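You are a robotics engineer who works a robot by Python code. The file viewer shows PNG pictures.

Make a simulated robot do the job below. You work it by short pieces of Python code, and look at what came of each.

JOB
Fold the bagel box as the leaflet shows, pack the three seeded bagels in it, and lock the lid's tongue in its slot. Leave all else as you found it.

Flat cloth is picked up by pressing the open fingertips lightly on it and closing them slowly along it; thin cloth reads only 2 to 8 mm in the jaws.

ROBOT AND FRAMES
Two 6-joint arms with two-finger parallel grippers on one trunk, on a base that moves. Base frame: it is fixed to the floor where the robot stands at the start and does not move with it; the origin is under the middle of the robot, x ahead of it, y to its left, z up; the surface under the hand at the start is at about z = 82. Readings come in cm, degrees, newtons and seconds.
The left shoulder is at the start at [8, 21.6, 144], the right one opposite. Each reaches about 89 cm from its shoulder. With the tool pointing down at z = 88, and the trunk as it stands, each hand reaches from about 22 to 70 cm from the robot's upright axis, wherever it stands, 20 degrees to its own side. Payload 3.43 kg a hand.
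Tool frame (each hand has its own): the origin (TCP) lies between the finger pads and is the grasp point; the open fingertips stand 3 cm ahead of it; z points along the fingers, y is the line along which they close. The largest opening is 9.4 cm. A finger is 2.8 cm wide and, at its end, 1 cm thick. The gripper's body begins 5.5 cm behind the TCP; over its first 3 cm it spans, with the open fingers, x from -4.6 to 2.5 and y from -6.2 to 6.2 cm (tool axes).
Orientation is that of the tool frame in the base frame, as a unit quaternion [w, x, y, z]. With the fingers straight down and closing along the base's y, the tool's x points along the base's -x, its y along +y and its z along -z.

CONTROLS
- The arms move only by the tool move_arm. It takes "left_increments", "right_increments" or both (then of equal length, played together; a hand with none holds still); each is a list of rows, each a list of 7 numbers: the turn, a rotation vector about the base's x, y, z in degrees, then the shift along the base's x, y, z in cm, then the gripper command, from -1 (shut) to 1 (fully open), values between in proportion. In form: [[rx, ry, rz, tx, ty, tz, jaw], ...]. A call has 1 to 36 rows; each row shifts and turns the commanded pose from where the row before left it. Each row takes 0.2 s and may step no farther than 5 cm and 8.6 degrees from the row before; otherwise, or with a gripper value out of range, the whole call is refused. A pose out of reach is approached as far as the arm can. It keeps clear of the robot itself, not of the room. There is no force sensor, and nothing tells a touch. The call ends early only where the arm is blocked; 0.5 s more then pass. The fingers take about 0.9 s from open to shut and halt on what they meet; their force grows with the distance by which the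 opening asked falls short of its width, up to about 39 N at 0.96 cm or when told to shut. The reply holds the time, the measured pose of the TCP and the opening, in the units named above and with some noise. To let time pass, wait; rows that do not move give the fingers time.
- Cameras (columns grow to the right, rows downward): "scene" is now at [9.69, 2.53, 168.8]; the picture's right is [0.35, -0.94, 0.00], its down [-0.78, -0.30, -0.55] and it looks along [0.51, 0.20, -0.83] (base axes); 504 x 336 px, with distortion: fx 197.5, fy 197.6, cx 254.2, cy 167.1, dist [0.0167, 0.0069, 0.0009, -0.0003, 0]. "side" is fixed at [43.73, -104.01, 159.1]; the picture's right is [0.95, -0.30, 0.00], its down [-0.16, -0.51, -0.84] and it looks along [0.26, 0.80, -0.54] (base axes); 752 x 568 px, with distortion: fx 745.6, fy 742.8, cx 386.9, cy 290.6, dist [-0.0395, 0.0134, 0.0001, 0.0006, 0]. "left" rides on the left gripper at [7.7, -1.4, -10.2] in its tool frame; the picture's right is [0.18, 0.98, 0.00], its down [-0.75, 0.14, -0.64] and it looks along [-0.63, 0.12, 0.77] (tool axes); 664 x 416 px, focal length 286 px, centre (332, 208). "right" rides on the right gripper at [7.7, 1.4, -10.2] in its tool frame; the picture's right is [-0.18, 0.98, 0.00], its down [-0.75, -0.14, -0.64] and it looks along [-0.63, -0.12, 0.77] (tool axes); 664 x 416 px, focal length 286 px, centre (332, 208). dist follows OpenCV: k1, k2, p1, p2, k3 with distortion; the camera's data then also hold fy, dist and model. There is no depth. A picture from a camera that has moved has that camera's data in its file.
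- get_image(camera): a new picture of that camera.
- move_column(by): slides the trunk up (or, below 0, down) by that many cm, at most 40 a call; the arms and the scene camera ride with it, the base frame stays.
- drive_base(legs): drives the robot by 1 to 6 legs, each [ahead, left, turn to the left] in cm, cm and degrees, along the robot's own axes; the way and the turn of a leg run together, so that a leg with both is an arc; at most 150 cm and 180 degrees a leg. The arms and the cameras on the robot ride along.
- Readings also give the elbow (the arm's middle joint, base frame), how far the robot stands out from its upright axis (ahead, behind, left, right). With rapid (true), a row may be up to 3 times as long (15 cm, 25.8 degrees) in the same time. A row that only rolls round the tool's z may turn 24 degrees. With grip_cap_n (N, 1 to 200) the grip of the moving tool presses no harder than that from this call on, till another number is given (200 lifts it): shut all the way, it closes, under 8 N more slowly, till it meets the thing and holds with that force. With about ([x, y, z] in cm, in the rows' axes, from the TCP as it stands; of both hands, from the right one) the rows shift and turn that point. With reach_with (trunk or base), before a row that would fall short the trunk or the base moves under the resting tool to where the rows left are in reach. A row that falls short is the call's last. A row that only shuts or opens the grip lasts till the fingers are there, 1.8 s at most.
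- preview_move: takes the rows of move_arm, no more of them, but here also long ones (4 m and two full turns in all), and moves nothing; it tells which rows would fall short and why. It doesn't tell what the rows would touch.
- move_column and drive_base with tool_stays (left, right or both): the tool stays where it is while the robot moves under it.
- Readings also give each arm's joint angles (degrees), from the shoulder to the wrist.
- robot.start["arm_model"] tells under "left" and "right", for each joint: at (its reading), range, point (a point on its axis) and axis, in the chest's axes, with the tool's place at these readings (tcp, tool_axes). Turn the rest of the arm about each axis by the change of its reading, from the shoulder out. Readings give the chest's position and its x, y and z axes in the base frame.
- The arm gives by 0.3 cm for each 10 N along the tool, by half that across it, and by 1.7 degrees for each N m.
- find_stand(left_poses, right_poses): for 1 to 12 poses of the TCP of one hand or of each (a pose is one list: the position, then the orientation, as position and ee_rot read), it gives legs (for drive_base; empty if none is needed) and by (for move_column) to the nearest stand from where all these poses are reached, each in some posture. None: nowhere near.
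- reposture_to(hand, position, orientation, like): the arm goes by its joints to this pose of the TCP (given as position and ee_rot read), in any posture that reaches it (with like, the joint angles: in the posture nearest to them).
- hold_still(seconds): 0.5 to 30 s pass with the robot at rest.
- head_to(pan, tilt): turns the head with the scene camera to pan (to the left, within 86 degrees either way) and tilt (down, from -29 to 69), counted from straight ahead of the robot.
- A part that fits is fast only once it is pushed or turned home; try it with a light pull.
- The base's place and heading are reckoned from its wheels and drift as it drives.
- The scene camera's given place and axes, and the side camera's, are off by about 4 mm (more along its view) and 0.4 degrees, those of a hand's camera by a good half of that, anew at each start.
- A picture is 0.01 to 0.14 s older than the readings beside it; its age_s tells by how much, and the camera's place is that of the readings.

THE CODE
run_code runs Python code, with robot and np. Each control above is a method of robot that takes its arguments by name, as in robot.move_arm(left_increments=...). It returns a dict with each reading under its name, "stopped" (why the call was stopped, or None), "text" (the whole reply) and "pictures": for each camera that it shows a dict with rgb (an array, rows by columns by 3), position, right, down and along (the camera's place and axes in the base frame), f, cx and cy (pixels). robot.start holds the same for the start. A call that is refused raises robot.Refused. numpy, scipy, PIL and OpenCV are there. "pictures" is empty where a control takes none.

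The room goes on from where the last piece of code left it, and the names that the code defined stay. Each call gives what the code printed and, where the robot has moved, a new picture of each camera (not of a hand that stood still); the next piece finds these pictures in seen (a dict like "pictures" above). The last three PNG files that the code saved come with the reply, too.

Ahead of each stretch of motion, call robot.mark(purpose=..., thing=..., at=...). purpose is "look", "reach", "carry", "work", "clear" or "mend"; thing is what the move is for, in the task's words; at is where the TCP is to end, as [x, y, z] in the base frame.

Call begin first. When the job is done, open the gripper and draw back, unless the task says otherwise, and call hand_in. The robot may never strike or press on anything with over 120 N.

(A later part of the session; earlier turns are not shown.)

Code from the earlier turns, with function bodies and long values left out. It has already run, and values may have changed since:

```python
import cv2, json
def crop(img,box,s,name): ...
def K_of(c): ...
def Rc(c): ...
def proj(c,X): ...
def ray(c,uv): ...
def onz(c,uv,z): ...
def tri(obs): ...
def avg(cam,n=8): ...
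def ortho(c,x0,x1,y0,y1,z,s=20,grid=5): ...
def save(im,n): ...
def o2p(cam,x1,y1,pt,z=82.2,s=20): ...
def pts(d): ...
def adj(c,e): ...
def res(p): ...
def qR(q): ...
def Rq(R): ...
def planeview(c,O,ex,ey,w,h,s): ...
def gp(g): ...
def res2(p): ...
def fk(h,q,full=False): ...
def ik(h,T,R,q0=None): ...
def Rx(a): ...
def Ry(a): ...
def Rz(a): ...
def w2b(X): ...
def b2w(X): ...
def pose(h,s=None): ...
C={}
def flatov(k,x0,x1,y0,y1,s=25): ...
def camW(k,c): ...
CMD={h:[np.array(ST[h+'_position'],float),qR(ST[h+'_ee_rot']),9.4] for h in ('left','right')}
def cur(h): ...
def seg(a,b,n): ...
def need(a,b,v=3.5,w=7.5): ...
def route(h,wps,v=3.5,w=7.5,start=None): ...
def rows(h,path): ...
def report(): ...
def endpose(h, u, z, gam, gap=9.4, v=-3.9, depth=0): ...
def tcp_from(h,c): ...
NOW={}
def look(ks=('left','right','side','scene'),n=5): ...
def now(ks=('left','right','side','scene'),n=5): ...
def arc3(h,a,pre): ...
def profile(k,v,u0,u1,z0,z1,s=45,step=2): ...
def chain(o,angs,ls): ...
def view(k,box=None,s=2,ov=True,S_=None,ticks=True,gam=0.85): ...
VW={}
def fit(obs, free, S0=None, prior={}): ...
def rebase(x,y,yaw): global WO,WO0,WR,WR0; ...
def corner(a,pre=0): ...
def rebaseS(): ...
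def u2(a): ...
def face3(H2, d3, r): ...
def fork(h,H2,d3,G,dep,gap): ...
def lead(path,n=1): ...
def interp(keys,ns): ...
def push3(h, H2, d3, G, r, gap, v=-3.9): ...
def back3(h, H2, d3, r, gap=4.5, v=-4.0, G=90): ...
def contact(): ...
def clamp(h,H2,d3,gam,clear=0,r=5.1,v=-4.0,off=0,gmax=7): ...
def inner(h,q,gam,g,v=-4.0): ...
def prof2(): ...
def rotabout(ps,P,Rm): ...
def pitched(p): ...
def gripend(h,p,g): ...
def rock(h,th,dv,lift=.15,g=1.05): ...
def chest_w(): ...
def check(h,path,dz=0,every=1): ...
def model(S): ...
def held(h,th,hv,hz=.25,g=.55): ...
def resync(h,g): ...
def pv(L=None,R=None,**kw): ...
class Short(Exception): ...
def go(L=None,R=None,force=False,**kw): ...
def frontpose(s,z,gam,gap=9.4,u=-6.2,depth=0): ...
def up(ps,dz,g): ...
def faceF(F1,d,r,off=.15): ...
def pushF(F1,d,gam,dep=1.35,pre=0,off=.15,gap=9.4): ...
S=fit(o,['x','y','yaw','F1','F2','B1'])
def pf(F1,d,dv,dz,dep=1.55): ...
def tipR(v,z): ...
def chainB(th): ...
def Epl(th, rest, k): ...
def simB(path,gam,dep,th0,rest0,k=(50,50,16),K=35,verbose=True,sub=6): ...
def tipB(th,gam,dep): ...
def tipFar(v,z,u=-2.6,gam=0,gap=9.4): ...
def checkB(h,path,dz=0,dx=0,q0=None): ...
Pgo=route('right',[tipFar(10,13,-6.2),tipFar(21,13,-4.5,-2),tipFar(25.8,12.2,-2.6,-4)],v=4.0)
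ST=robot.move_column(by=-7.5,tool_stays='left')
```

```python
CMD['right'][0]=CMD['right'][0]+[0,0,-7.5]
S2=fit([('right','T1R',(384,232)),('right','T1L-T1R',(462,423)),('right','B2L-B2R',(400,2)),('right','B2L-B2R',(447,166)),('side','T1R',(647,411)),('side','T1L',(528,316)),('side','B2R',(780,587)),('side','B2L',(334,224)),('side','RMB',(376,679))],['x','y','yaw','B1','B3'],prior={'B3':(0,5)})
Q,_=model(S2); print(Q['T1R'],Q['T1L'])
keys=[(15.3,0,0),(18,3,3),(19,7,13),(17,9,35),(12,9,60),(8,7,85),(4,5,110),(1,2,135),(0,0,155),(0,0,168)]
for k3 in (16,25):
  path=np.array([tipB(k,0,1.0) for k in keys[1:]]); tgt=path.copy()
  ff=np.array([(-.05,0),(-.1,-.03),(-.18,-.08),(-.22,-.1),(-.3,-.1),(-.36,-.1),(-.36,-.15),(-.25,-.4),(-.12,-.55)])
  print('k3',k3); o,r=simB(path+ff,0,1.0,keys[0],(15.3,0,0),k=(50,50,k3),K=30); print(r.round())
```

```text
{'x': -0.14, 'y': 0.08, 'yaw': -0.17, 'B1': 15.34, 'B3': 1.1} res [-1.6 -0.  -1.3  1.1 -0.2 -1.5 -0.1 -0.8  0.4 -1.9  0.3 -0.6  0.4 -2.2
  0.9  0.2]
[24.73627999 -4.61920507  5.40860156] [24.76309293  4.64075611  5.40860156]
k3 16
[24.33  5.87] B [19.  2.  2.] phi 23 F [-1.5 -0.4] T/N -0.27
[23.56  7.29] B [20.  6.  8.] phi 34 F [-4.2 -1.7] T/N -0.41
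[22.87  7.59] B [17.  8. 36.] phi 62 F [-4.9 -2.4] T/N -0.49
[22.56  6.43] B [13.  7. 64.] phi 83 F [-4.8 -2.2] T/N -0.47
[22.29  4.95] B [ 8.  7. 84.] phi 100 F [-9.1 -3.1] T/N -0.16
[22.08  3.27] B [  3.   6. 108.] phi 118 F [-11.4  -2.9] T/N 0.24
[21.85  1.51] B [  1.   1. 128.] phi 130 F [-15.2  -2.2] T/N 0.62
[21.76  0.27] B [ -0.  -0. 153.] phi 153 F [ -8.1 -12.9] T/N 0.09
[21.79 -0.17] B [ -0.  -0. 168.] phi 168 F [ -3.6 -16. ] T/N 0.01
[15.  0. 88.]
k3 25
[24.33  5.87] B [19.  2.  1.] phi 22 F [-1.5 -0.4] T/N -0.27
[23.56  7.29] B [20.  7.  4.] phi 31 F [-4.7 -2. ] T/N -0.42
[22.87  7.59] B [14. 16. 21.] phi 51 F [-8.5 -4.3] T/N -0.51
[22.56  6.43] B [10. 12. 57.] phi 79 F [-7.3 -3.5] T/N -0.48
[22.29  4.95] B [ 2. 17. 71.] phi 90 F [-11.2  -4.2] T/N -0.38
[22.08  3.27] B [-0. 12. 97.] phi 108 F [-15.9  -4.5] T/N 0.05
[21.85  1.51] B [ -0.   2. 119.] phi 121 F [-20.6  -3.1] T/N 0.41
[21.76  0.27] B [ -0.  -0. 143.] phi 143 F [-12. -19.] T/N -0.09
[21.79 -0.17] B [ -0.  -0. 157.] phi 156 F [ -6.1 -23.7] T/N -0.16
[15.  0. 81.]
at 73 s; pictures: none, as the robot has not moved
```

```python
c=C['right']; x,R=NOW['right']; g=ST['right_finger_gap']
box=(190,90,470,260); im=view('right',box,s=4,ov=False)
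for sy in (-1,1):
    for sx in (-1,1):
        for zz in (3,2,1):
            q=(proj(c,np.array([x+R@[sx*1.15,sy*g/2,zz]]))[0]+.5-box[:2])*4-.5
            cv2.circle(im,(int(q[0]),int(q[1])),2,(255,255,0),-1)
save(im,'a.png')
for uv in ((384/1.6,232/1.6),(462/1.6,423/1.6)):
    for z in (5.2,5.4): print(z,onz(c,uv,z))
print(x+R@[0,-g/2,2.2])
```

```text
5.2 [[24.76459844 -4.50056612  5.2       ]]
5.4 [[24.6596566  -4.59322814  5.4       ]]
5.2 [[24.97072224  4.39238992  5.2       ]]
5.4 [[24.86228362  4.14886353  5.4       ]]
[25.57350011 -2.50907896  5.3729944 ]
at 73 s; pictures: a.png
```

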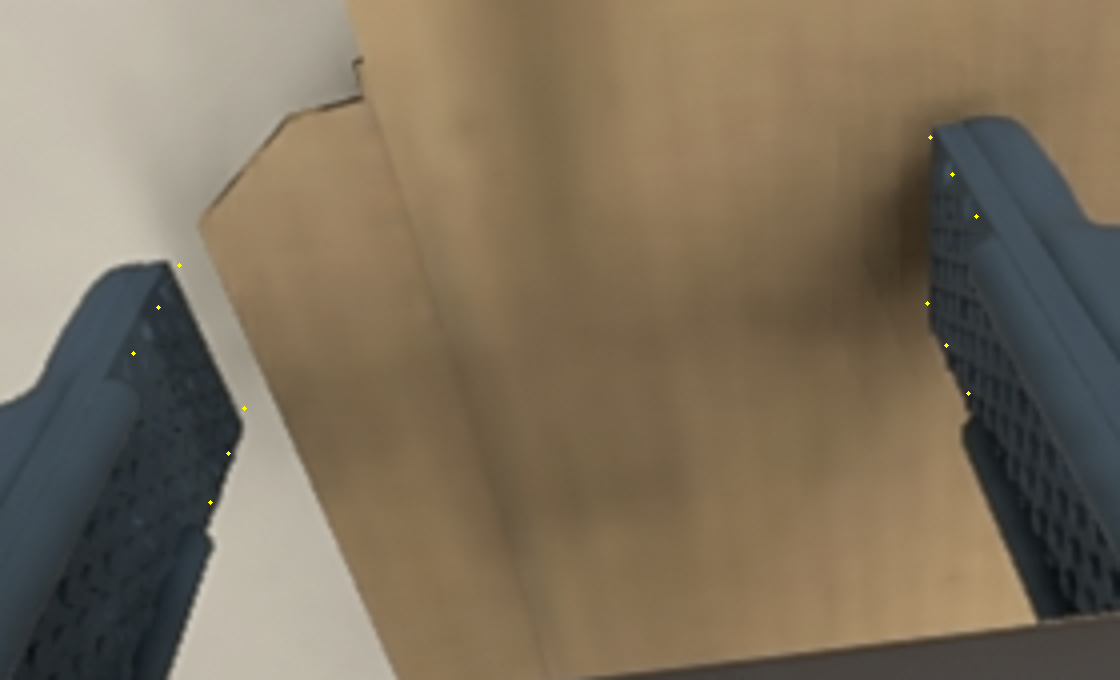

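```python
pts=[(25.35,3.95,-2),(24.8,4.3,-1),(24.45,4.8,0),(24.08,5.8,0),(23.5,7.2,0),(22.82,7.55,0),(22.52,6.4,0)]
o,r=simB([p[:2] for p in pts[2:]],0,1.05,(15.3,0,0),(15.3,0,0),K=30)
P=[tipFar(v,z,-2.5,g) for v,z,g in pts]
check('right',P)
robot.mark(purpose='work',thing="lid's tongue",at=list(w2b(P[-1][0])))
go(None,P)
now(n=6)
S.update(B1=13,B2=7,B3=64)
save(view('side',(250,160,425,330),s=5),'a.png'); save(view('right',s=1.6),'b.png')
```

```text
[24.45  4.8 ] B [15.  2.  9.] phi 26 F [-6.8 -2.2] T/N -0.32
[24.08  5.8 ] B [16.  5. 12.] phi 33 F [-6.2 -2.3] T/N -0.37
[23.5  7.2] B [19.  7. 12.] phi 38 F [-5.1 -2.2] T/N -0.43
[22.82  7.55] B [17.  8. 38.] phi 63 F [-4.8 -2.4] T/N -0.49
[22.52  6.4 ] B [13.  7. 64.] phi 84 F [-4.8 -2.2] T/N -0.47
0 [20.5 -2.5  6.8] [-17.  51.  32.  -0. -81. -77.] 0.0 cam z 17.0
1 [20.  -2.5  7.2] [-18.  50.  35.  -0. -84. -77.] 0.0 cam z 17.5
2 [19.8 -2.5  7.8] [-18.  50.  36.   0. -86. -77.] 0.0 cam z 18.1
3 [19.4 -2.5  8.8] [-18.  48.  41.   0. -89. -77.] 0.0 cam z 19.1
4 [18.8 -2.5 10.2] [-18.  46.  48.   0. -94. -77.] 0.0 cam z 20.5
5 [18.1 -2.5 10.6] [-18.  44.  52.   0. -96. -77.] 0.0 cam z 20.8
6 [17.8 -2.5  9.4] [-18.  43.  51.   0. -94. -77.] 0.0 cam z 19.7
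t 75.1 chest [10.63, 12.62, 136.77]
left at [2.29 7.68 3.57] err [ 0.19 -0.41  1.08] rot err [ 0.1 -0.1 -0.5] gap 9.36 / 9.4 q [-18.8, 22.6, 0.0, 74.5, 5.9, -114.3, 19.3]
right at [18.61 -2.61  9.98] err [ 0.79 -0.11  0.58] rot err [-0.1 -1.8 -0.5] gap 9.4 / 9.4 q [-17.9, 44.0, 0.0, 51.2, -0.5, -93.6, -76.3]
left tcp [2.28 7.9  3.52] err [ 0.18 -0.18  1.03] rot [ 0.16 -0.1  -0.54] tip+y [ 1.83 12.66  0.68] tip-y [0.89 3.35 0.65]
right tcp [18.5  -2.66  9.84] err [ 0.68 -0.16  0.44] rot [ 0.08 -1.77 -0.49] tip+y [13.89 -2.61  6.7 ] tip-y [23.29 -2.69  6.99]
at 75 s; pictures: scene, right, side, a.png, b.png
```

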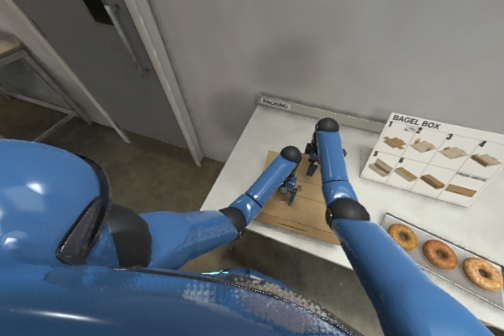

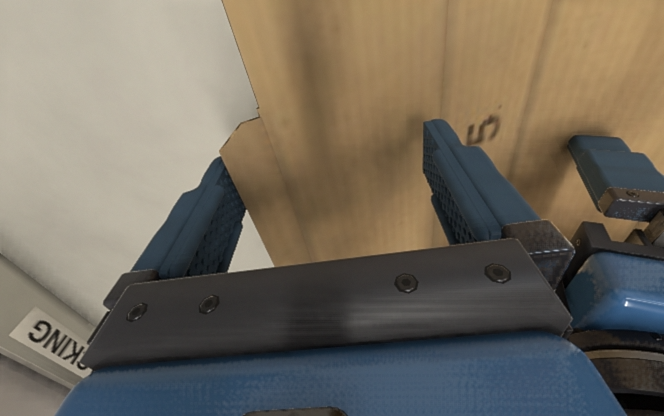

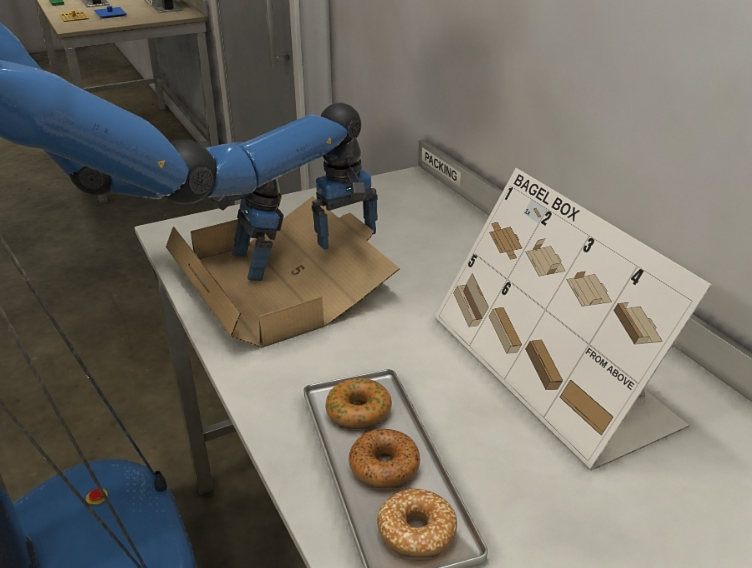

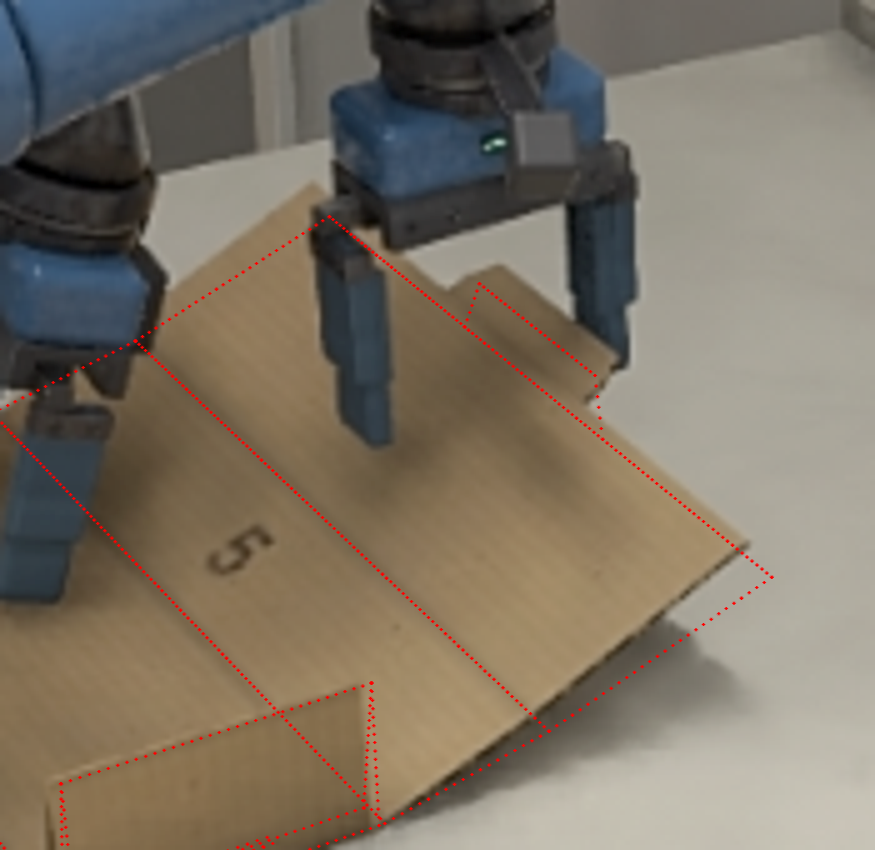

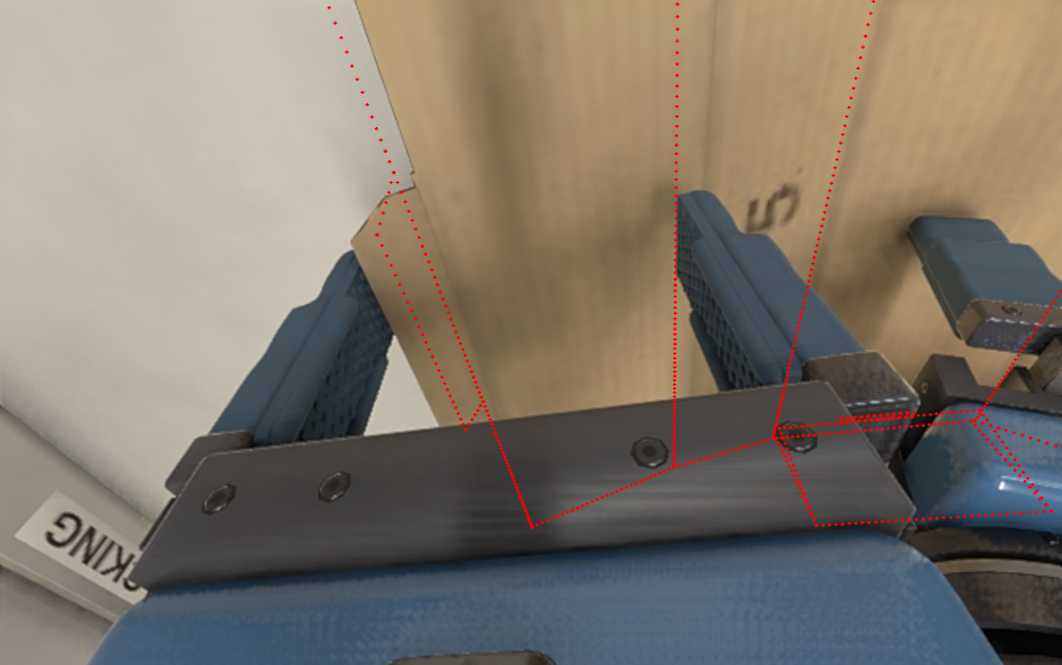

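```python
S2=fit([('right','T1R',(351,241)),('right','T1L-T1R',(445,425)),('right','B2L-B2R',(357,2)),('right','B2L-B2R',(413,170)),('right','B1L-B1R',(713,100)),('right','B0L-B0R',(868,80)),('side','T1R',(614,355)),('side','T1L',(500,264)),('side','B2R',(749,544)),('side','B2L',(311,183)),('side','RMB',(361,684)),('side','RMF',(47,785)),('side','B0R',(371,827))],['x','y','yaw','B1','B2','B3'],S0={**S,'B1':20,'B2':8,'B3':8})
save(view('side',(250,160,425,330),s=5,S_=S2),'a.png'); save(view('right',s=1.6,S_=S2),'b.png'); save(view('left',s=1.6,S_=S2),'c.png')
Q,_=model(S2); print(Q['T1R'],Q['T0R'],Q['B1R'])
```

```text
{'x': -0.64, 'y': -0.17, 'yaw': -0.2, 'B1': 21.64, 'B2': 3.78, 'B3': 3.49} res [-0.3 -0.   1.8  1.7 -0.2  0.3 -1.9 -1.2  0.8 -1.5  0.7 -1.1  0.4 -1.5
  0.5 -1.1  1.4 -0.8  1.3 -0.3  0.9]
[23.17241189 -4.87768197  8.28400993] [21.10337397 -5.80064537  7.1430802 ] [ 11.86737865 -17.9592812    2.77358764]
at 75 s; pictures: a.png, b.png, c.png
```

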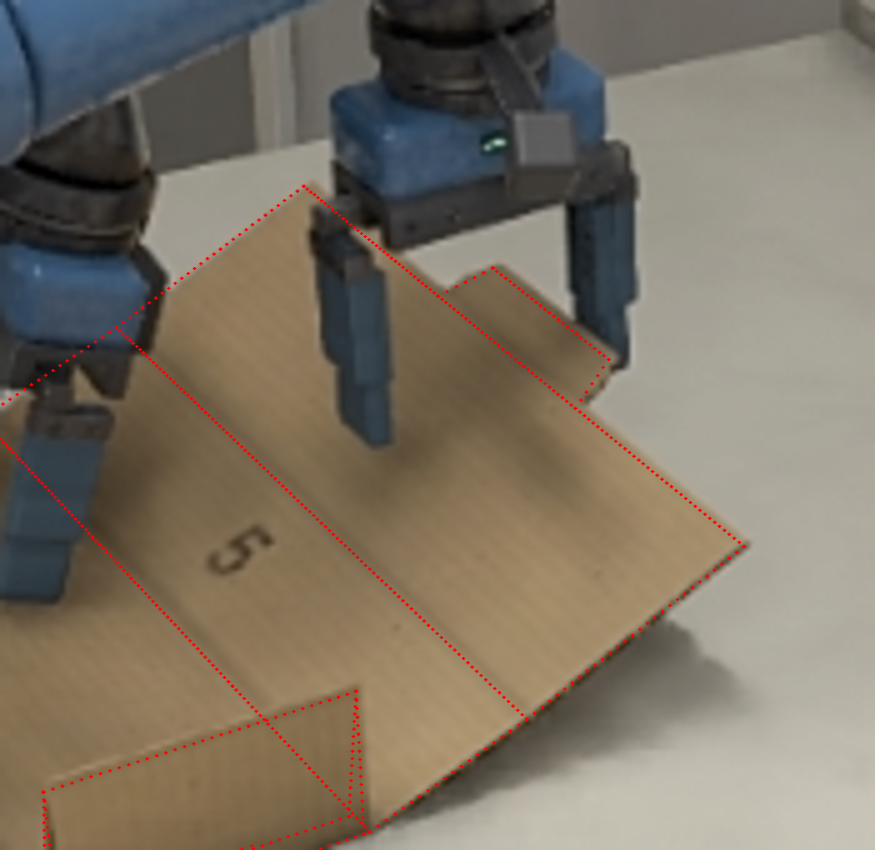

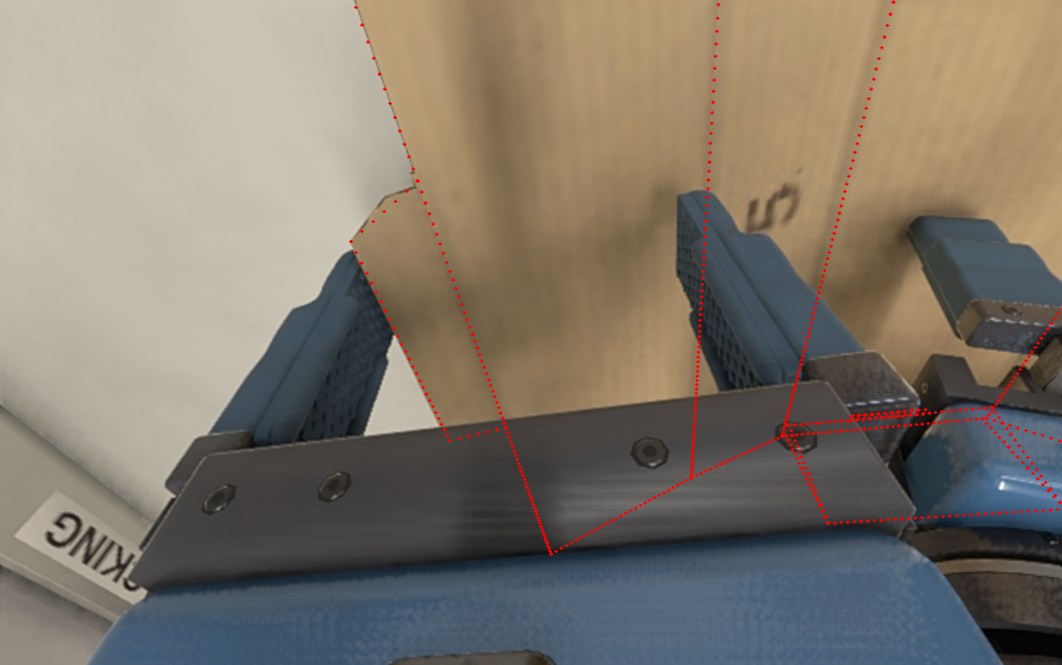

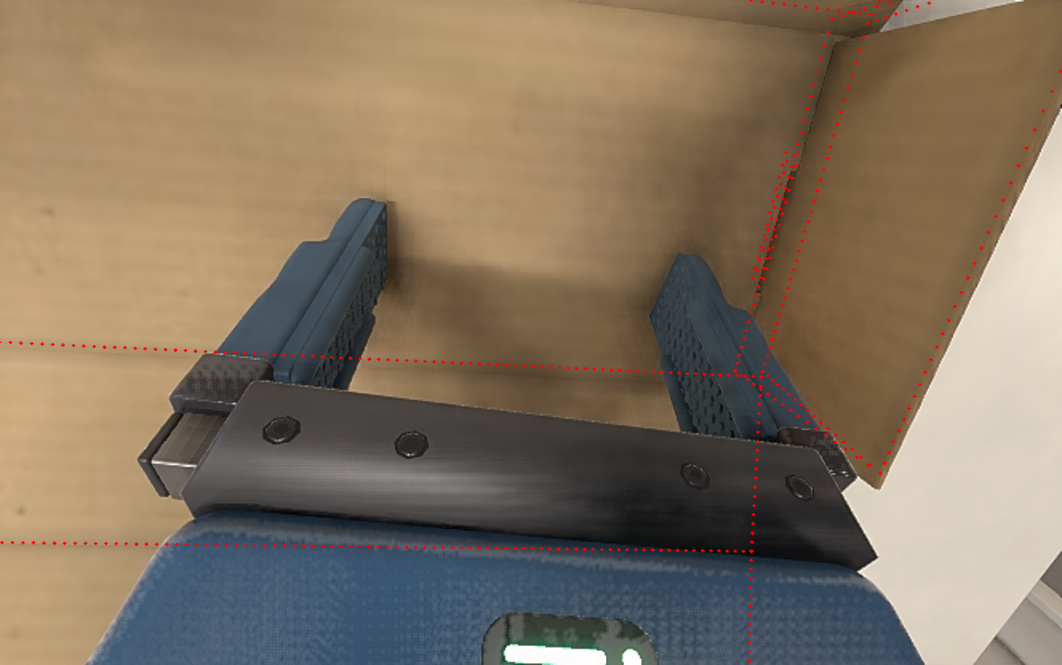

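```python
gaps=np.linspace(9.4,3.0,14)[1:]
P=[tipFar(22.8,6.55,-2.5,0,9.4)]+[tipFar(22.8,6.55,-2.5,0,g) for g in gaps]
P=lead(P,1)
check('right',P,every=6)
robot.mark(purpose='work',thing="lid's tongue",at=list(w2b(P[-1][0])))
go(None,P)
now(n=6)
save(view('side',(280,180,400,280),s=8,S_=S2),'a.png'); save(view('right',(132,60,532,310),s=2.6,S_=S2),'b.png')
```

```text
0 [18.1 -2.5  9.6] [-18.  44.  50.   0. -94. -77.] 0.0 cam z 19.8
6 [19.6 -2.5  9.6] [-18.  48.  42.   0. -90. -77.] 0.0 cam z 19.8
12 [21.1 -2.5  9.6] [-17.  54.  31.   0. -85. -77.] 0.0 cam z 19.8
13 [21.3 -2.5  9.6] [-17.  55.  29.   0. -84. -77.] 0.0 cam z 19.8
t 78.2 chest [10.37, 12.56, 136.33]
left at [2.07 7.76 3.61] err [-0.03 -0.33  1.12] rot err [ 0.2  0.1 -0.7] gap 9.41 / 9.4 q [-18.8, 22.7, 0.0, 75.0, 5.9, -115.0, 19.2]
right at [21.44 -2.48  9.93] err [0.14 0.02 0.38] rot err [ 0.  -0.6 -0.4] gap 3.15 / 3.0 q [-17.2, 55.5, 0.0, 29.1, -0.2, -84.2, -77.1]
left tcp [2.   7.86 3.45] err [-0.1  -0.23  0.96] rot [ 0.22  0.06 -0.69] tip+y [ 1.56 12.65  0.61] tip-y [0.59 3.28 0.58]
right tcp [21.61 -2.57  9.8 ] err [ 0.31 -0.07  0.25] rot [ 0.05 -0.51 -0.29] tip+y [20.06 -2.56  6.78] tip-y [23.21 -2.57  6.81]
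at 78 s; pictures: scene, right, side, a.png, b.png
```

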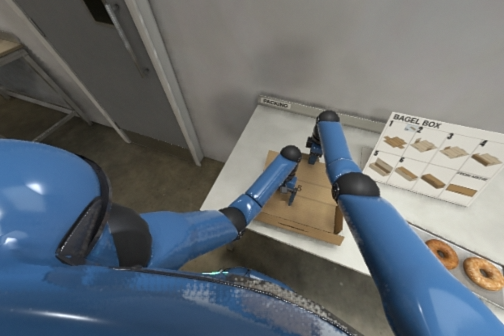

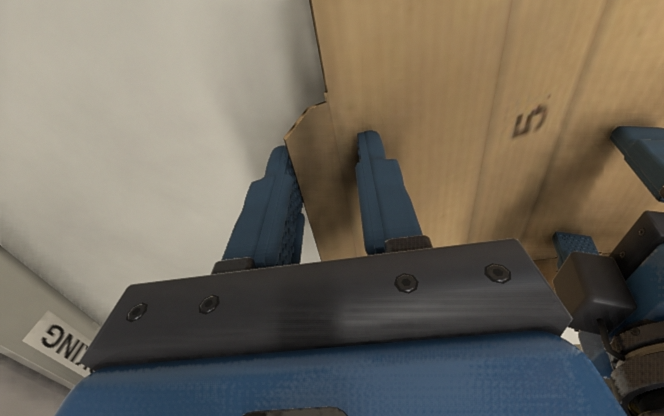

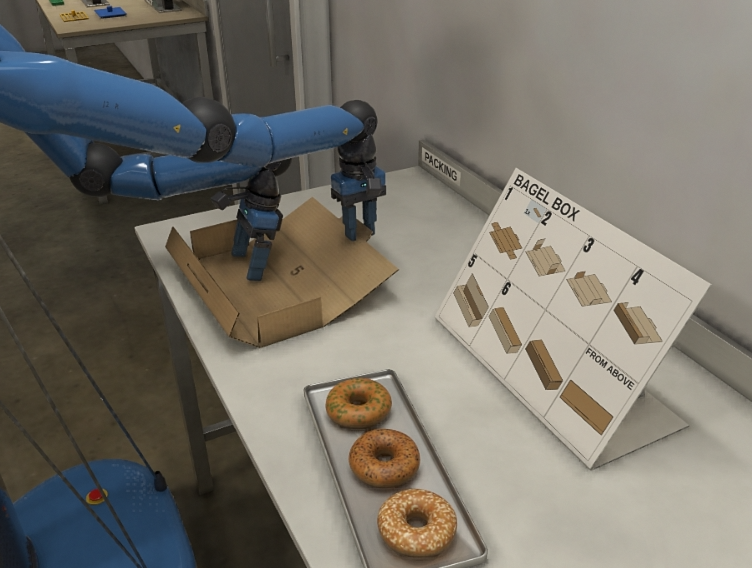

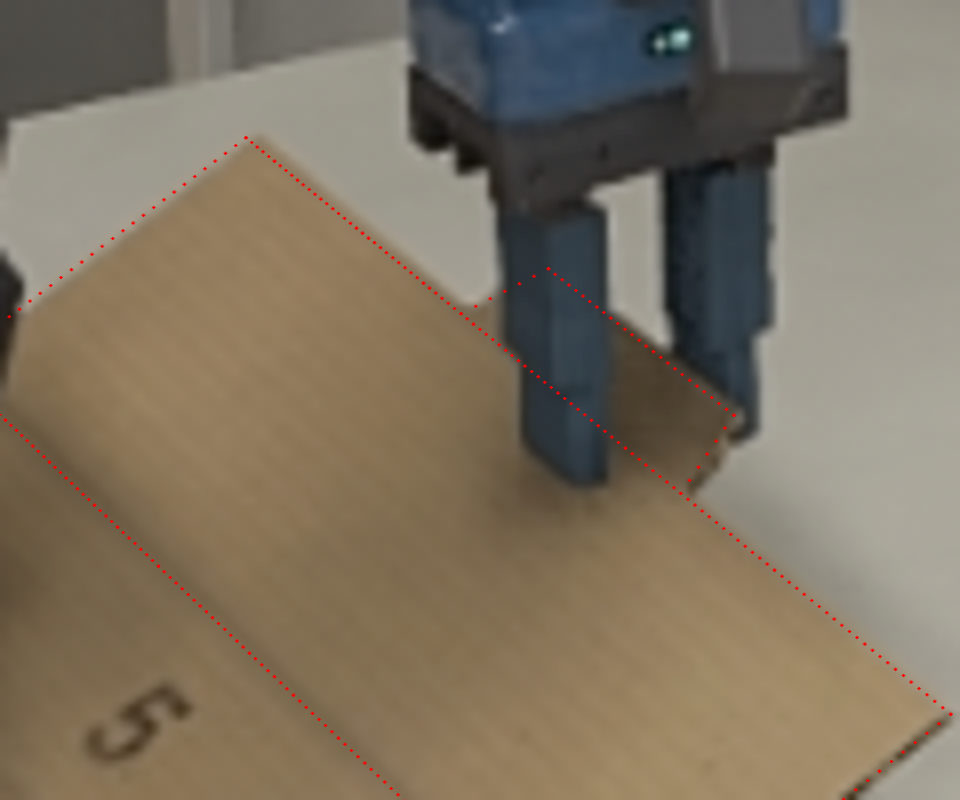

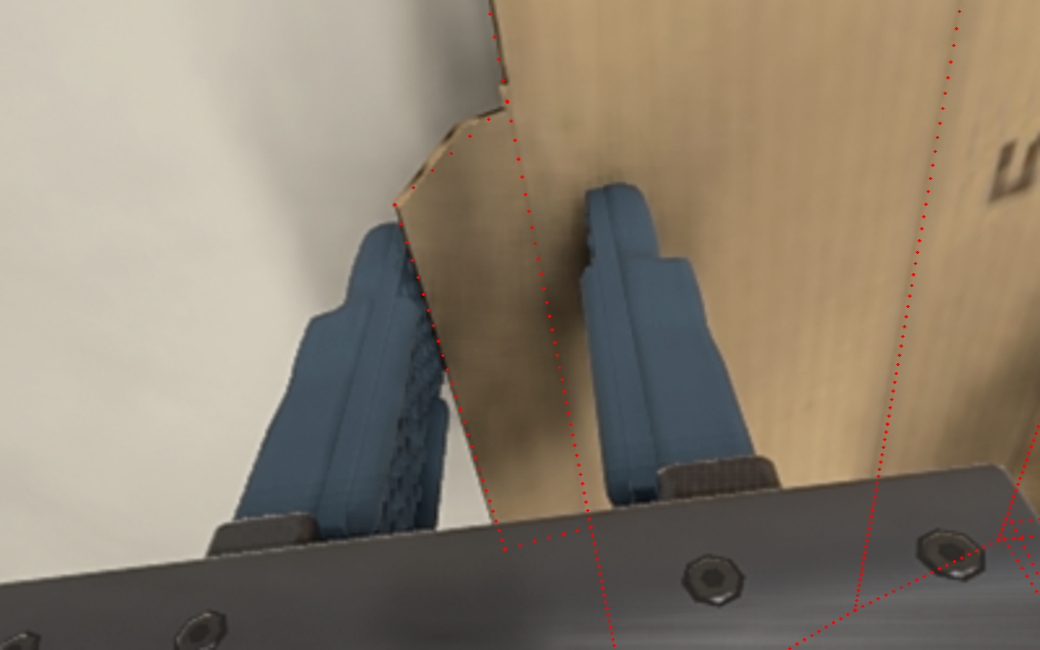

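```python
x,R,g=cur('right')
P=[(x+[.05,0,0],R,2.4),(x+[.12,0,0],R,1.8),(x+[.15,0,0],R,1.2),(x+[.12,0,0],R,.6),(x+[.05,0,0],R,0),(x+[.05,0,0],R,0)]
robot.mark(purpose='work',thing="lid's tongue",at=list(w2b(P[-1][0])))
go(None,P,grip_cap_n=30)
now(n=6)
S2.update(B1=17,B2=3,B3=68)
save(view('side',(280,180,400,280),s=8,S_=S2),'a.png'); save(view('right',(132,60,532,310),s=2.6,S_=S2),'b.png')
```

```text
t 80.2 chest [10.48, 12.57, 136.27]
left at [2.06 7.76 3.61] err [-0.03 -0.33  1.12] rot err [ 0.1  0.1 -0.6] gap 9.41 / 9.4 q [-18.9, 22.7, 0.0, 75.0, 5.9, -114.9, 19.3]
right at [21.61 -2.31  9.86] err [0.26 0.19 0.31] rot err [ 0.  -0.6 -0.6] gap 0.16 / 0 q [-17.3, 55.1, 0.0, 29.9, -0.1, -84.5, -76.8]
left tcp [1.99 7.86 3.44] err [-0.1  -0.23  0.96] rot [ 0.19  0.01 -0.7 ] tip+y [ 1.55 12.64  0.61] tip-y [0.58 3.28 0.57]
right tcp [21.35 -2.45  9.82] err [-0.    0.05  0.27] rot [ 0.04 -0.58 -0.53] tip+y [21.3  -2.45  6.82] tip-y [21.46 -2.45  6.83]
at 80 s; pictures: scene, right, side, a.png, b.png
```

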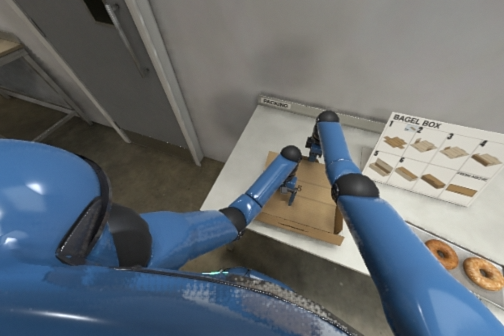

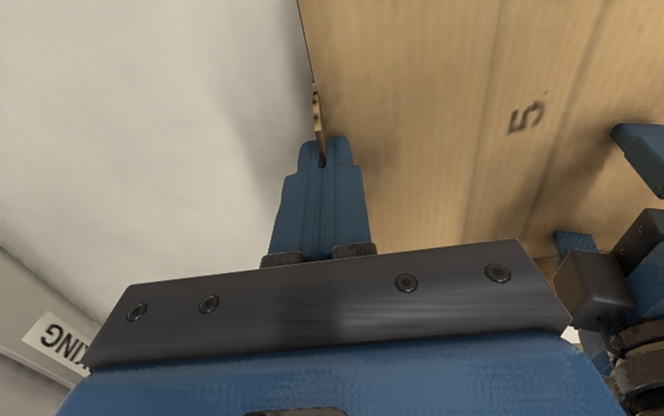

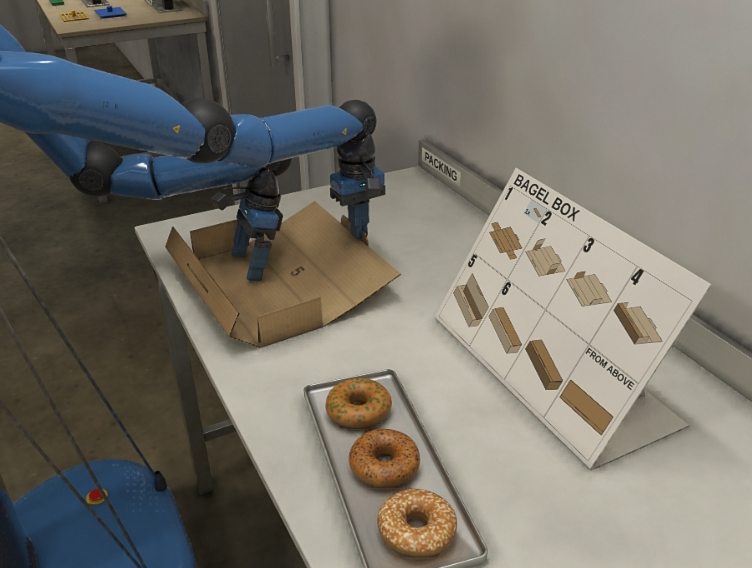

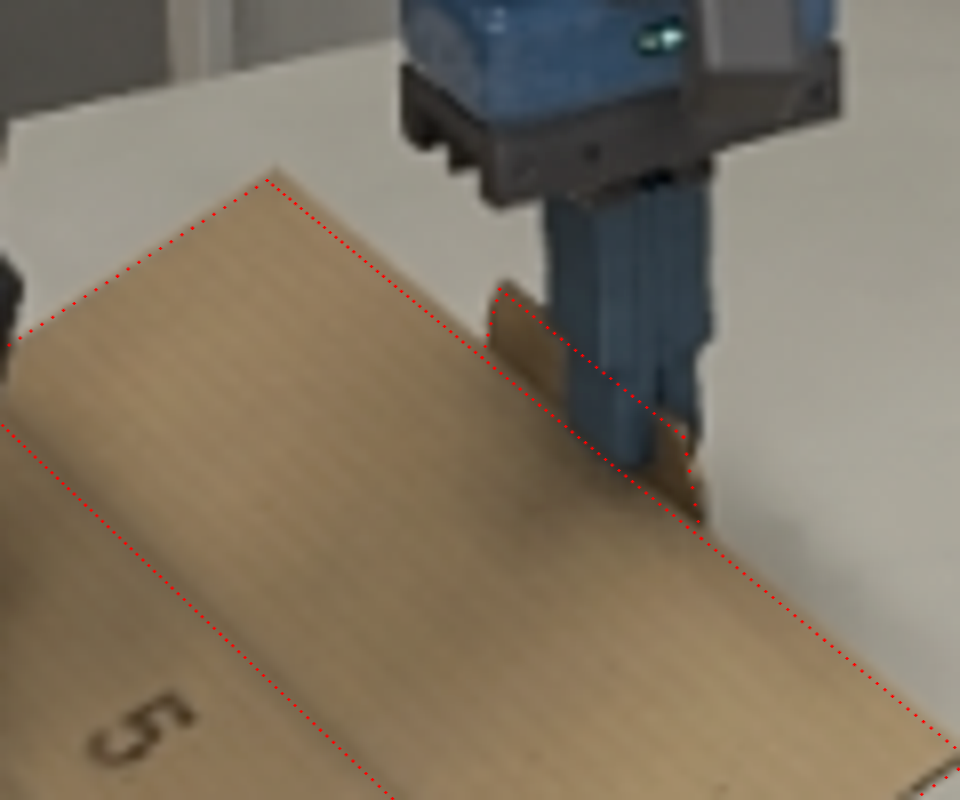

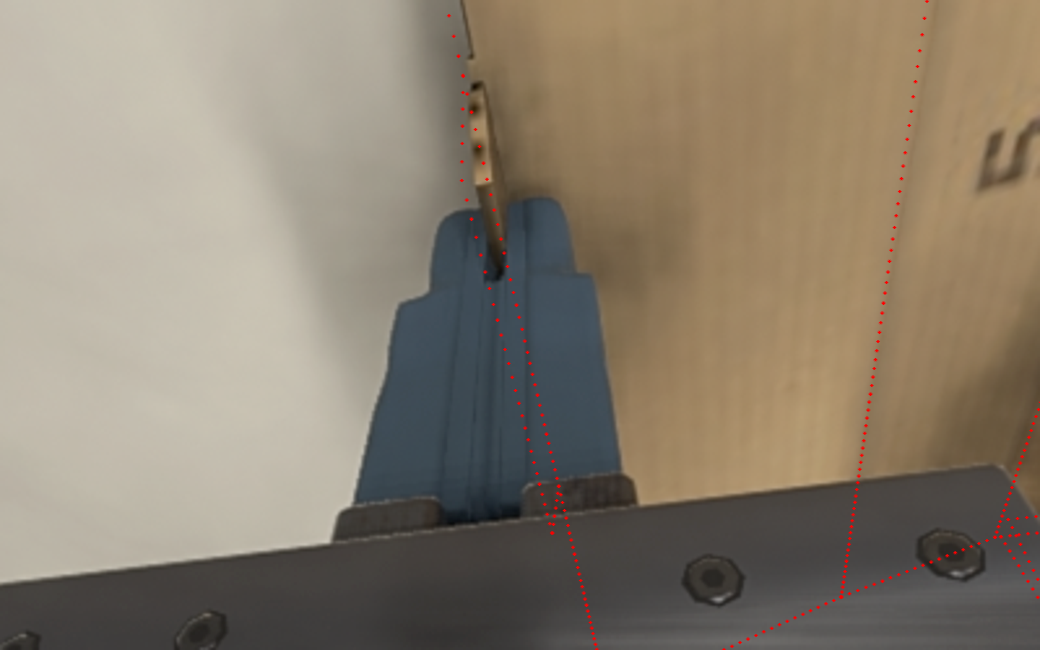

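```python
S3=fit([('right','T1R',(484,183)),('right','T0R',(478,84)),('right','B2L-B2R',(461,2)),('right','B1L-B1R',(913,150)),('side','T1R',(688,425)),('side','T1L',(507,279)),('side','T0L',(489,343)),('side','B2L',(277,168))],['x','y','yaw','B1','B2','B3'],S0=S2,prior={'y':(-.15,.15),'yaw':(-.3,.4),'x':(-.7,.15)})
Q,_=model(S3); print(Q['T1R'],Q['T0R'],Q['B1R'])
c=C['right']; x,R=NOW['right']
# the tongue's corner and root on the pads' mid-plane, in the tool frame
for uv in ((484,183),(478,84),(496,277)):
    box,s=VW['right']; d=ray(c,(np.array(uv)+.5)/s+box[:2]-.5)[0]
    o=R.T@(c['position']-x); dd=R.T@d
    for xx in (1.3,2.3,3.2): t=(xx-o[0])/dd[0]; print(uv,xx,(o+t*dd).round(2))
save(view('right',(132,60,532,310),s=2.6,S_=S3),'b.png'); save(view('side',(280,180,400,280),s=8,S_=S3),'a.png')
```

```text
{'x': -0.72, 'y': 0.03, 'yaw': -0.75, 'B1': 18.08, 'B2': 3.61, 'B3': 68.96} res [-0.7  1.  -0.7 -1.9  0.4  0.  -2.3  0.1 -2.3 -0.2 -1.7  0.3 -1.6 -0.1
  1.2 -1.1 -0.1]
[21.3657476  -4.8901471   8.48732525] [21.38016069 -5.8204148   6.12747478] [ 11.76223501 -17.88578939   2.36572765]
(484, 183) 1.3 [ 1.3  -0.35  4.03]
(484, 183) 2.3 [ 2.3  -0.05  1.75]
(484, 183) 3.2 [ 3.2   0.23 -0.3 ]
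(478, 84) 1.3 [ 1.3  -0.76 10.25]
(478, 84) 2.3 [ 2.3  -0.38  6.96]
(478, 84) 3.2 [ 3.2  -0.05  3.99]
(496, 277) 1.3 [ 1.3  -0.01  0.39]
(496, 277) 2.3 [ 2.3   0.24 -1.29]
(496, 277) 3.2 [ 3.2   0.46 -2.81]
at 80 s; pictures: b.png, a.png
```

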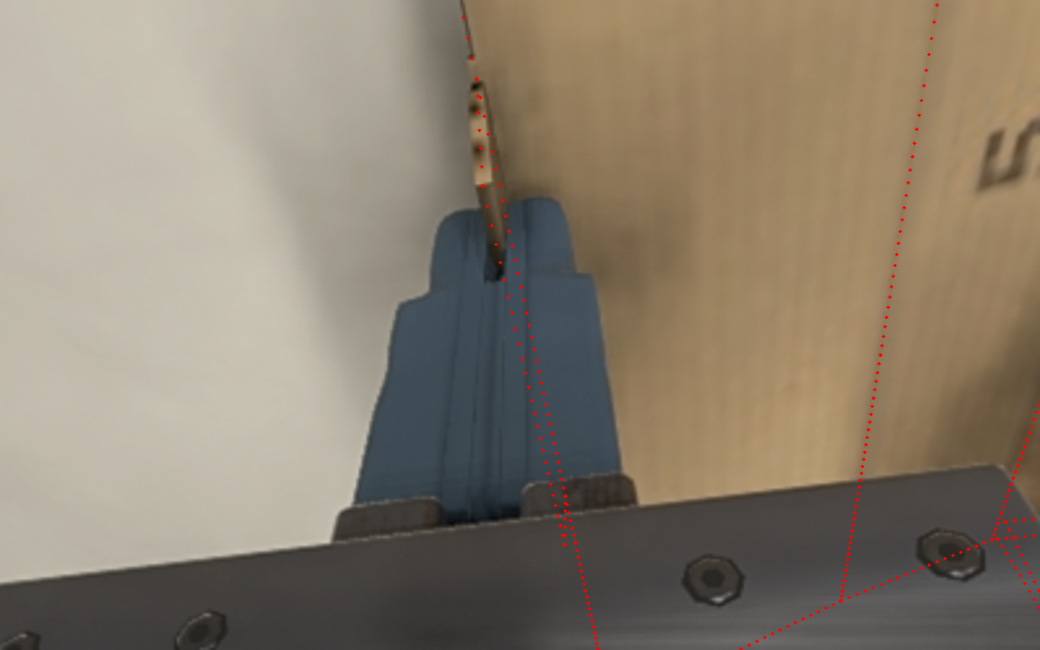

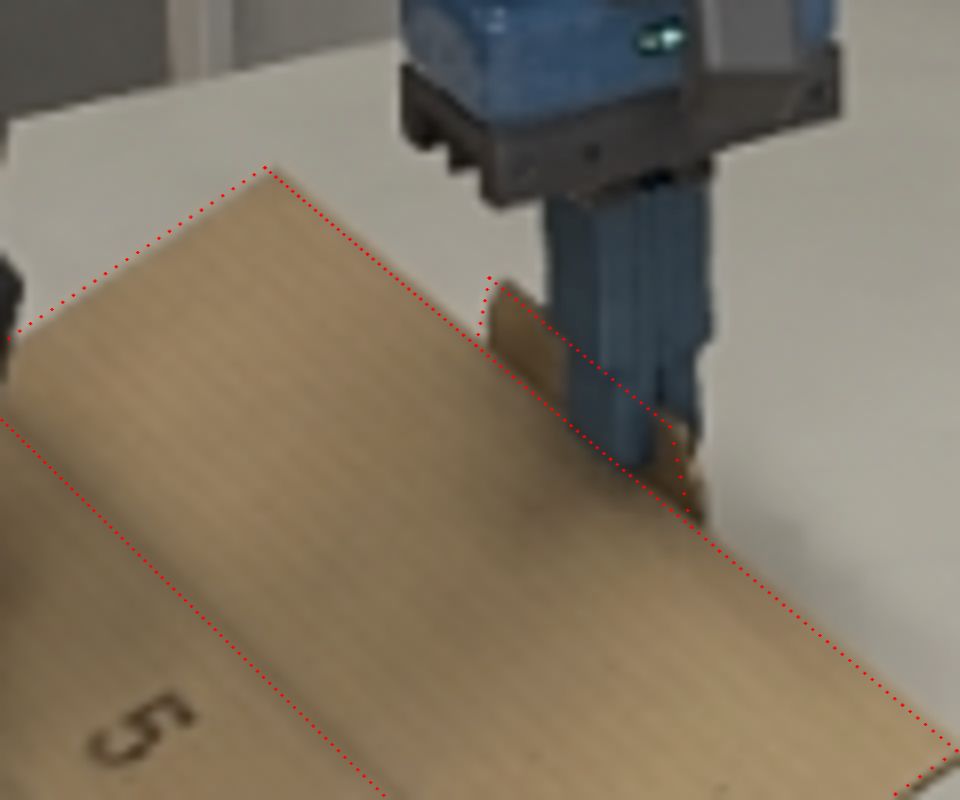

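```python
x,R,g=cur('right')
P=[(x+[0,0,0],R,2.2),(x+[0,0,-.2],R,4.4),(x+[-.1,0,-.6],R,6),(x+[-.2,0,-1.05],R,6),(x+[-.2,0,-1.05],R,6)]
check('right',P,every=4)
robot.mark(purpose='reach',thing="lid's tongue",at=list(w2b(P[-1][0])))
go(None,P)
now(n=6)
S3.update(B1=15.3,B2=0,B3=30)
save(view('side',(280,180,410,290),s=7,S_=S3),'a.png'); save(view('right',(132,60,532,310),s=2.6,S_=S3),'b.png')
```

```text
0 [21.3 -2.5  9.5] [-17.  56.  29.   0. -84. -77.] 0.0 cam z 19.8
4 [21.1 -2.5  8.5] [-17.  56.  26.   0. -82. -77.] 0.0 cam z 18.8
t 82.4 chest [10.44, 12.54, 136.27]
left at [2.06 7.76 3.61] err [-0.03 -0.33  1.12] rot err [ 0.1  0.1 -0.6] gap 9.41 / 9.4 q [-18.8, 22.7, 0.0, 74.9, 5.9, -114.8, 19.3]
right at [21.06 -2.31  8.59] err [-0.09  0.19  0.09] rot err [-0.2  0.  -0.1] gap 6.0 / 6 q [-17.5, 56.1, 0.0, 25.2, -0.2, -81.6, -76.9]
left tcp [2.08 7.79 3.53] err [-0.01 -0.3   1.05] rot [ 0.   -0.03 -0.7 ] tip+y [ 1.65 12.56  0.68] tip-y [0.68 3.2  0.68]
right tcp [20.86 -2.3   8.44] err [-0.29  0.2  -0.06] rot [-0.06  0.14 -0.21] tip+y [17.86 -2.29  5.45] tip-y [23.86 -2.31  5.44]
at 82 s; pictures: scene, right, side, a.png, b.png
```

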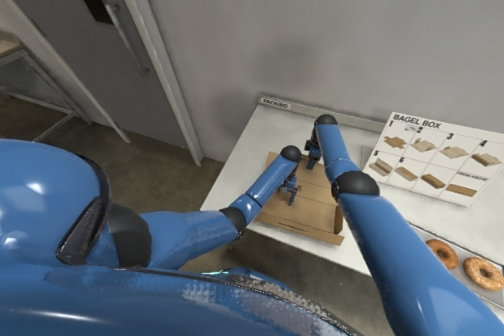

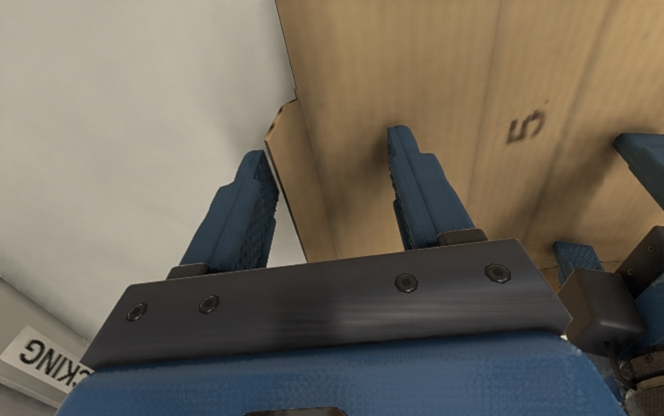

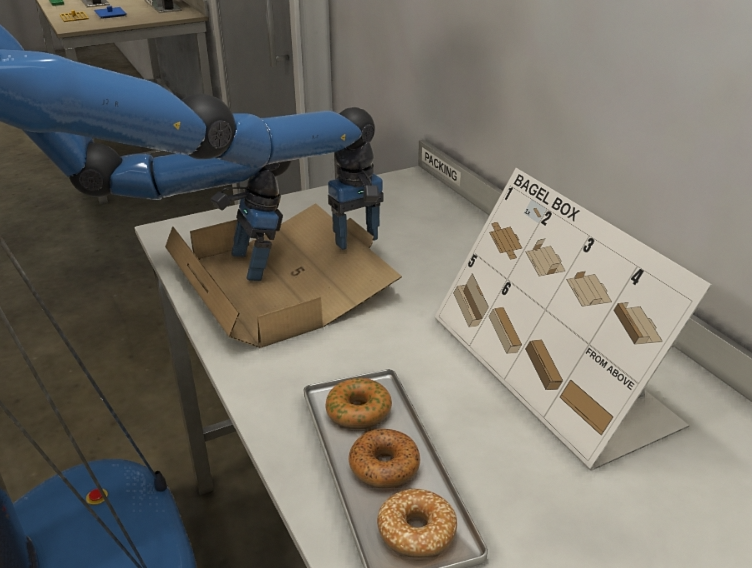

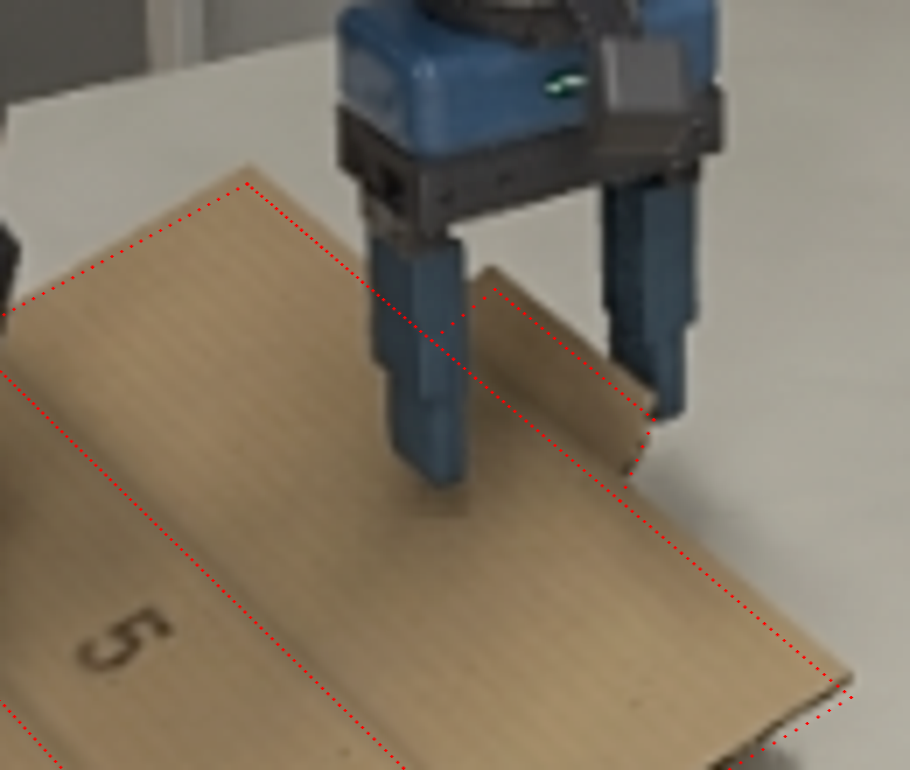

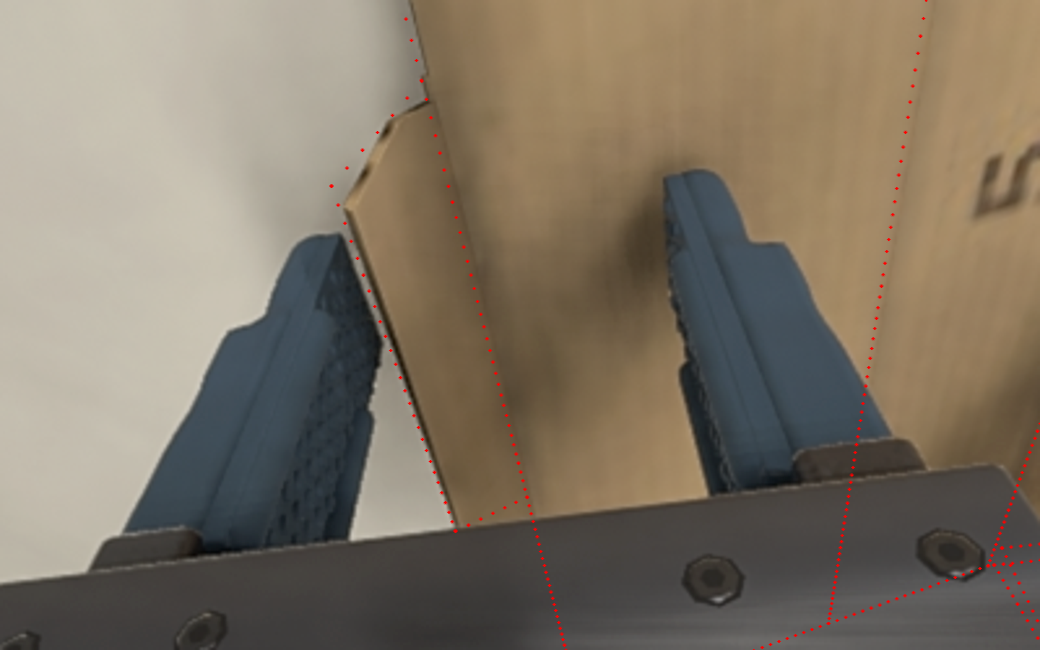

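```python
S3=fit([('right','T1R',(346,207)),('right','T0R',(429,101)),('right','T1L-T1R',(457,524)),('right','B2L-B2R',(411,2)),('right','B1L-B1R',(912,150)),('side','T1R',(657,397)),('side','T1L',(491,266)),('side','B2R',(853,678)),('side','B2L',(250,165))],['x','y','yaw','B1','B2','B3'],S0=S3,prior={'y':(-.15,.15),'yaw':(-.3,.4),'x':(-.7,.15)})
Q,_=model(S3); print(Q['T1R'],Q['T1L'],Q['T0R'],Q['B1R'])
x0=S3['x']+.1
th0=(S3['B1'],S3['B2'],S3['B3']); dep=.9
keys=[(th0[0]-.5,2,45),(13,3,65),(9,3,88),(4.5,2,112),(1,1,135),(0,0,155),(0,0,170)]
path=np.array([tipB(k,0,dep) for k in keys])
ff=np.array([(-.15,-.05),(-.25,-.1),(-.36,-.12),(-.42,-.15),(-.4,-.4),(-.28,-.5),(-.14,-.62)])
print(tipB(th0,0,dep))
for k3 in (12,18,26):
  print('k3',k3); o,r=simB(path+ff,0,dep,th0,th0,k=(70,150,k3),K=30); print(r.round())
```

```text
{'x': -0.76, 'y': 0.05, 'yaw': -0.5, 'B1': 17.38, 'B2': 0.08, 'B3': 31.61} res [-1.   0.5  0.7 -1.4 -0.1  1.5  0.  -2.3  0.1 -1.4  0.3 -1.3 -0.2 -2.1
  0.2  1.4 -0.5 -0.4]
[23.19561732 -4.7875044   7.12104262] [23.27714614  4.47213669  7.12104262] [21.64131424 -5.70385519  5.33808352] [ 11.82309634 -17.80788074   2.28461615]
[23.99888292  6.12104262]
k3 12
[23.28  6.59] B [17.  1. 49.] phi 67 F [-2.  -0.9] T/N -0.43
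[22.79  5.81] B [14.  1. 70.] phi 85 F [-3.6 -1.6] T/N -0.46
[22.32  4.63] B [11. -0. 95.] phi 106 F [-6.9 -2.4] T/N -0.07
[22.04  2.93] B [  6.  -1. 119.] phi 124 F [-8.8 -2.4] T/N 0.35
[21.76  1.17] B [  2.  -3. 138.] phi 137 F [-12.1  -2. ] T/N 0.77
[21.64  0.22] B [  1.  -2. 163.] phi 162 F [-6.3 -9.7] T/N 0.27
[21.66 -0.27] B [  1.  -2. 179.] phi 178 F [ -3.5 -12. ] T/N 0.26
[17.  0. 95.]
k3 18
[23.28  6.59] B [17.  1. 47.] phi 66 F [-2.9 -1.2] T/N -0.43
[22.79  5.81] B [14.  1. 68.] phi 83 F [-5.2 -2.3] T/N -0.44
[22.32  4.63] B [10.  1. 90.] phi 101 F [-10.   -3.3] T/N -0.12
[22.04  2.93] B [  6.  -0. 114.] phi 119 F [-12.5  -3.1] T/N 0.27
[21.76  1.17] B [  1.  -2. 131.] phi 130 F [-16.2  -2.4] T/N 0.61
[21.64  0.22] B [  1.  -1. 156.] phi 156 F [ -8.1 -14.1] T/N 0.10
[21.66 -0.27] B [  0.  -1. 172.] phi 171 F [ -4.  -17.1] T/N 0.08
[17.  0. 90.]
k3 26
[23.28  6.59] B [17.  1. 46.] phi 65 F [-3.9 -1.7] T/N -0.43
[22.79  5.81] B [14.  2. 66.] phi 81 F [-7.1 -3.1] T/N -0.43
[22.32  4.63] B [10.  2. 84.] phi 96 F [-14.   -4.5] T/N -0.21
[22.04  2.93] B [  5.   1. 107.] phi 113 F [-17.  -4.] T/N 0.17
[21.76  1.17] B [  0.  -1. 124.] phi 123 F [-20.2  -4.4] T/N 0.39
[21.64  0.22] B [ -0.  -0. 148.] phi 148 F [-11.1 -19.4] T/N -0.04
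[21.66 -0.27] B [ -0.  -0. 163.] phi 163 F [ -5.6 -23.6] T/N -0.07
[17.  0. 85.]
at 82 s; pictures: none, as the robot has not moved
```

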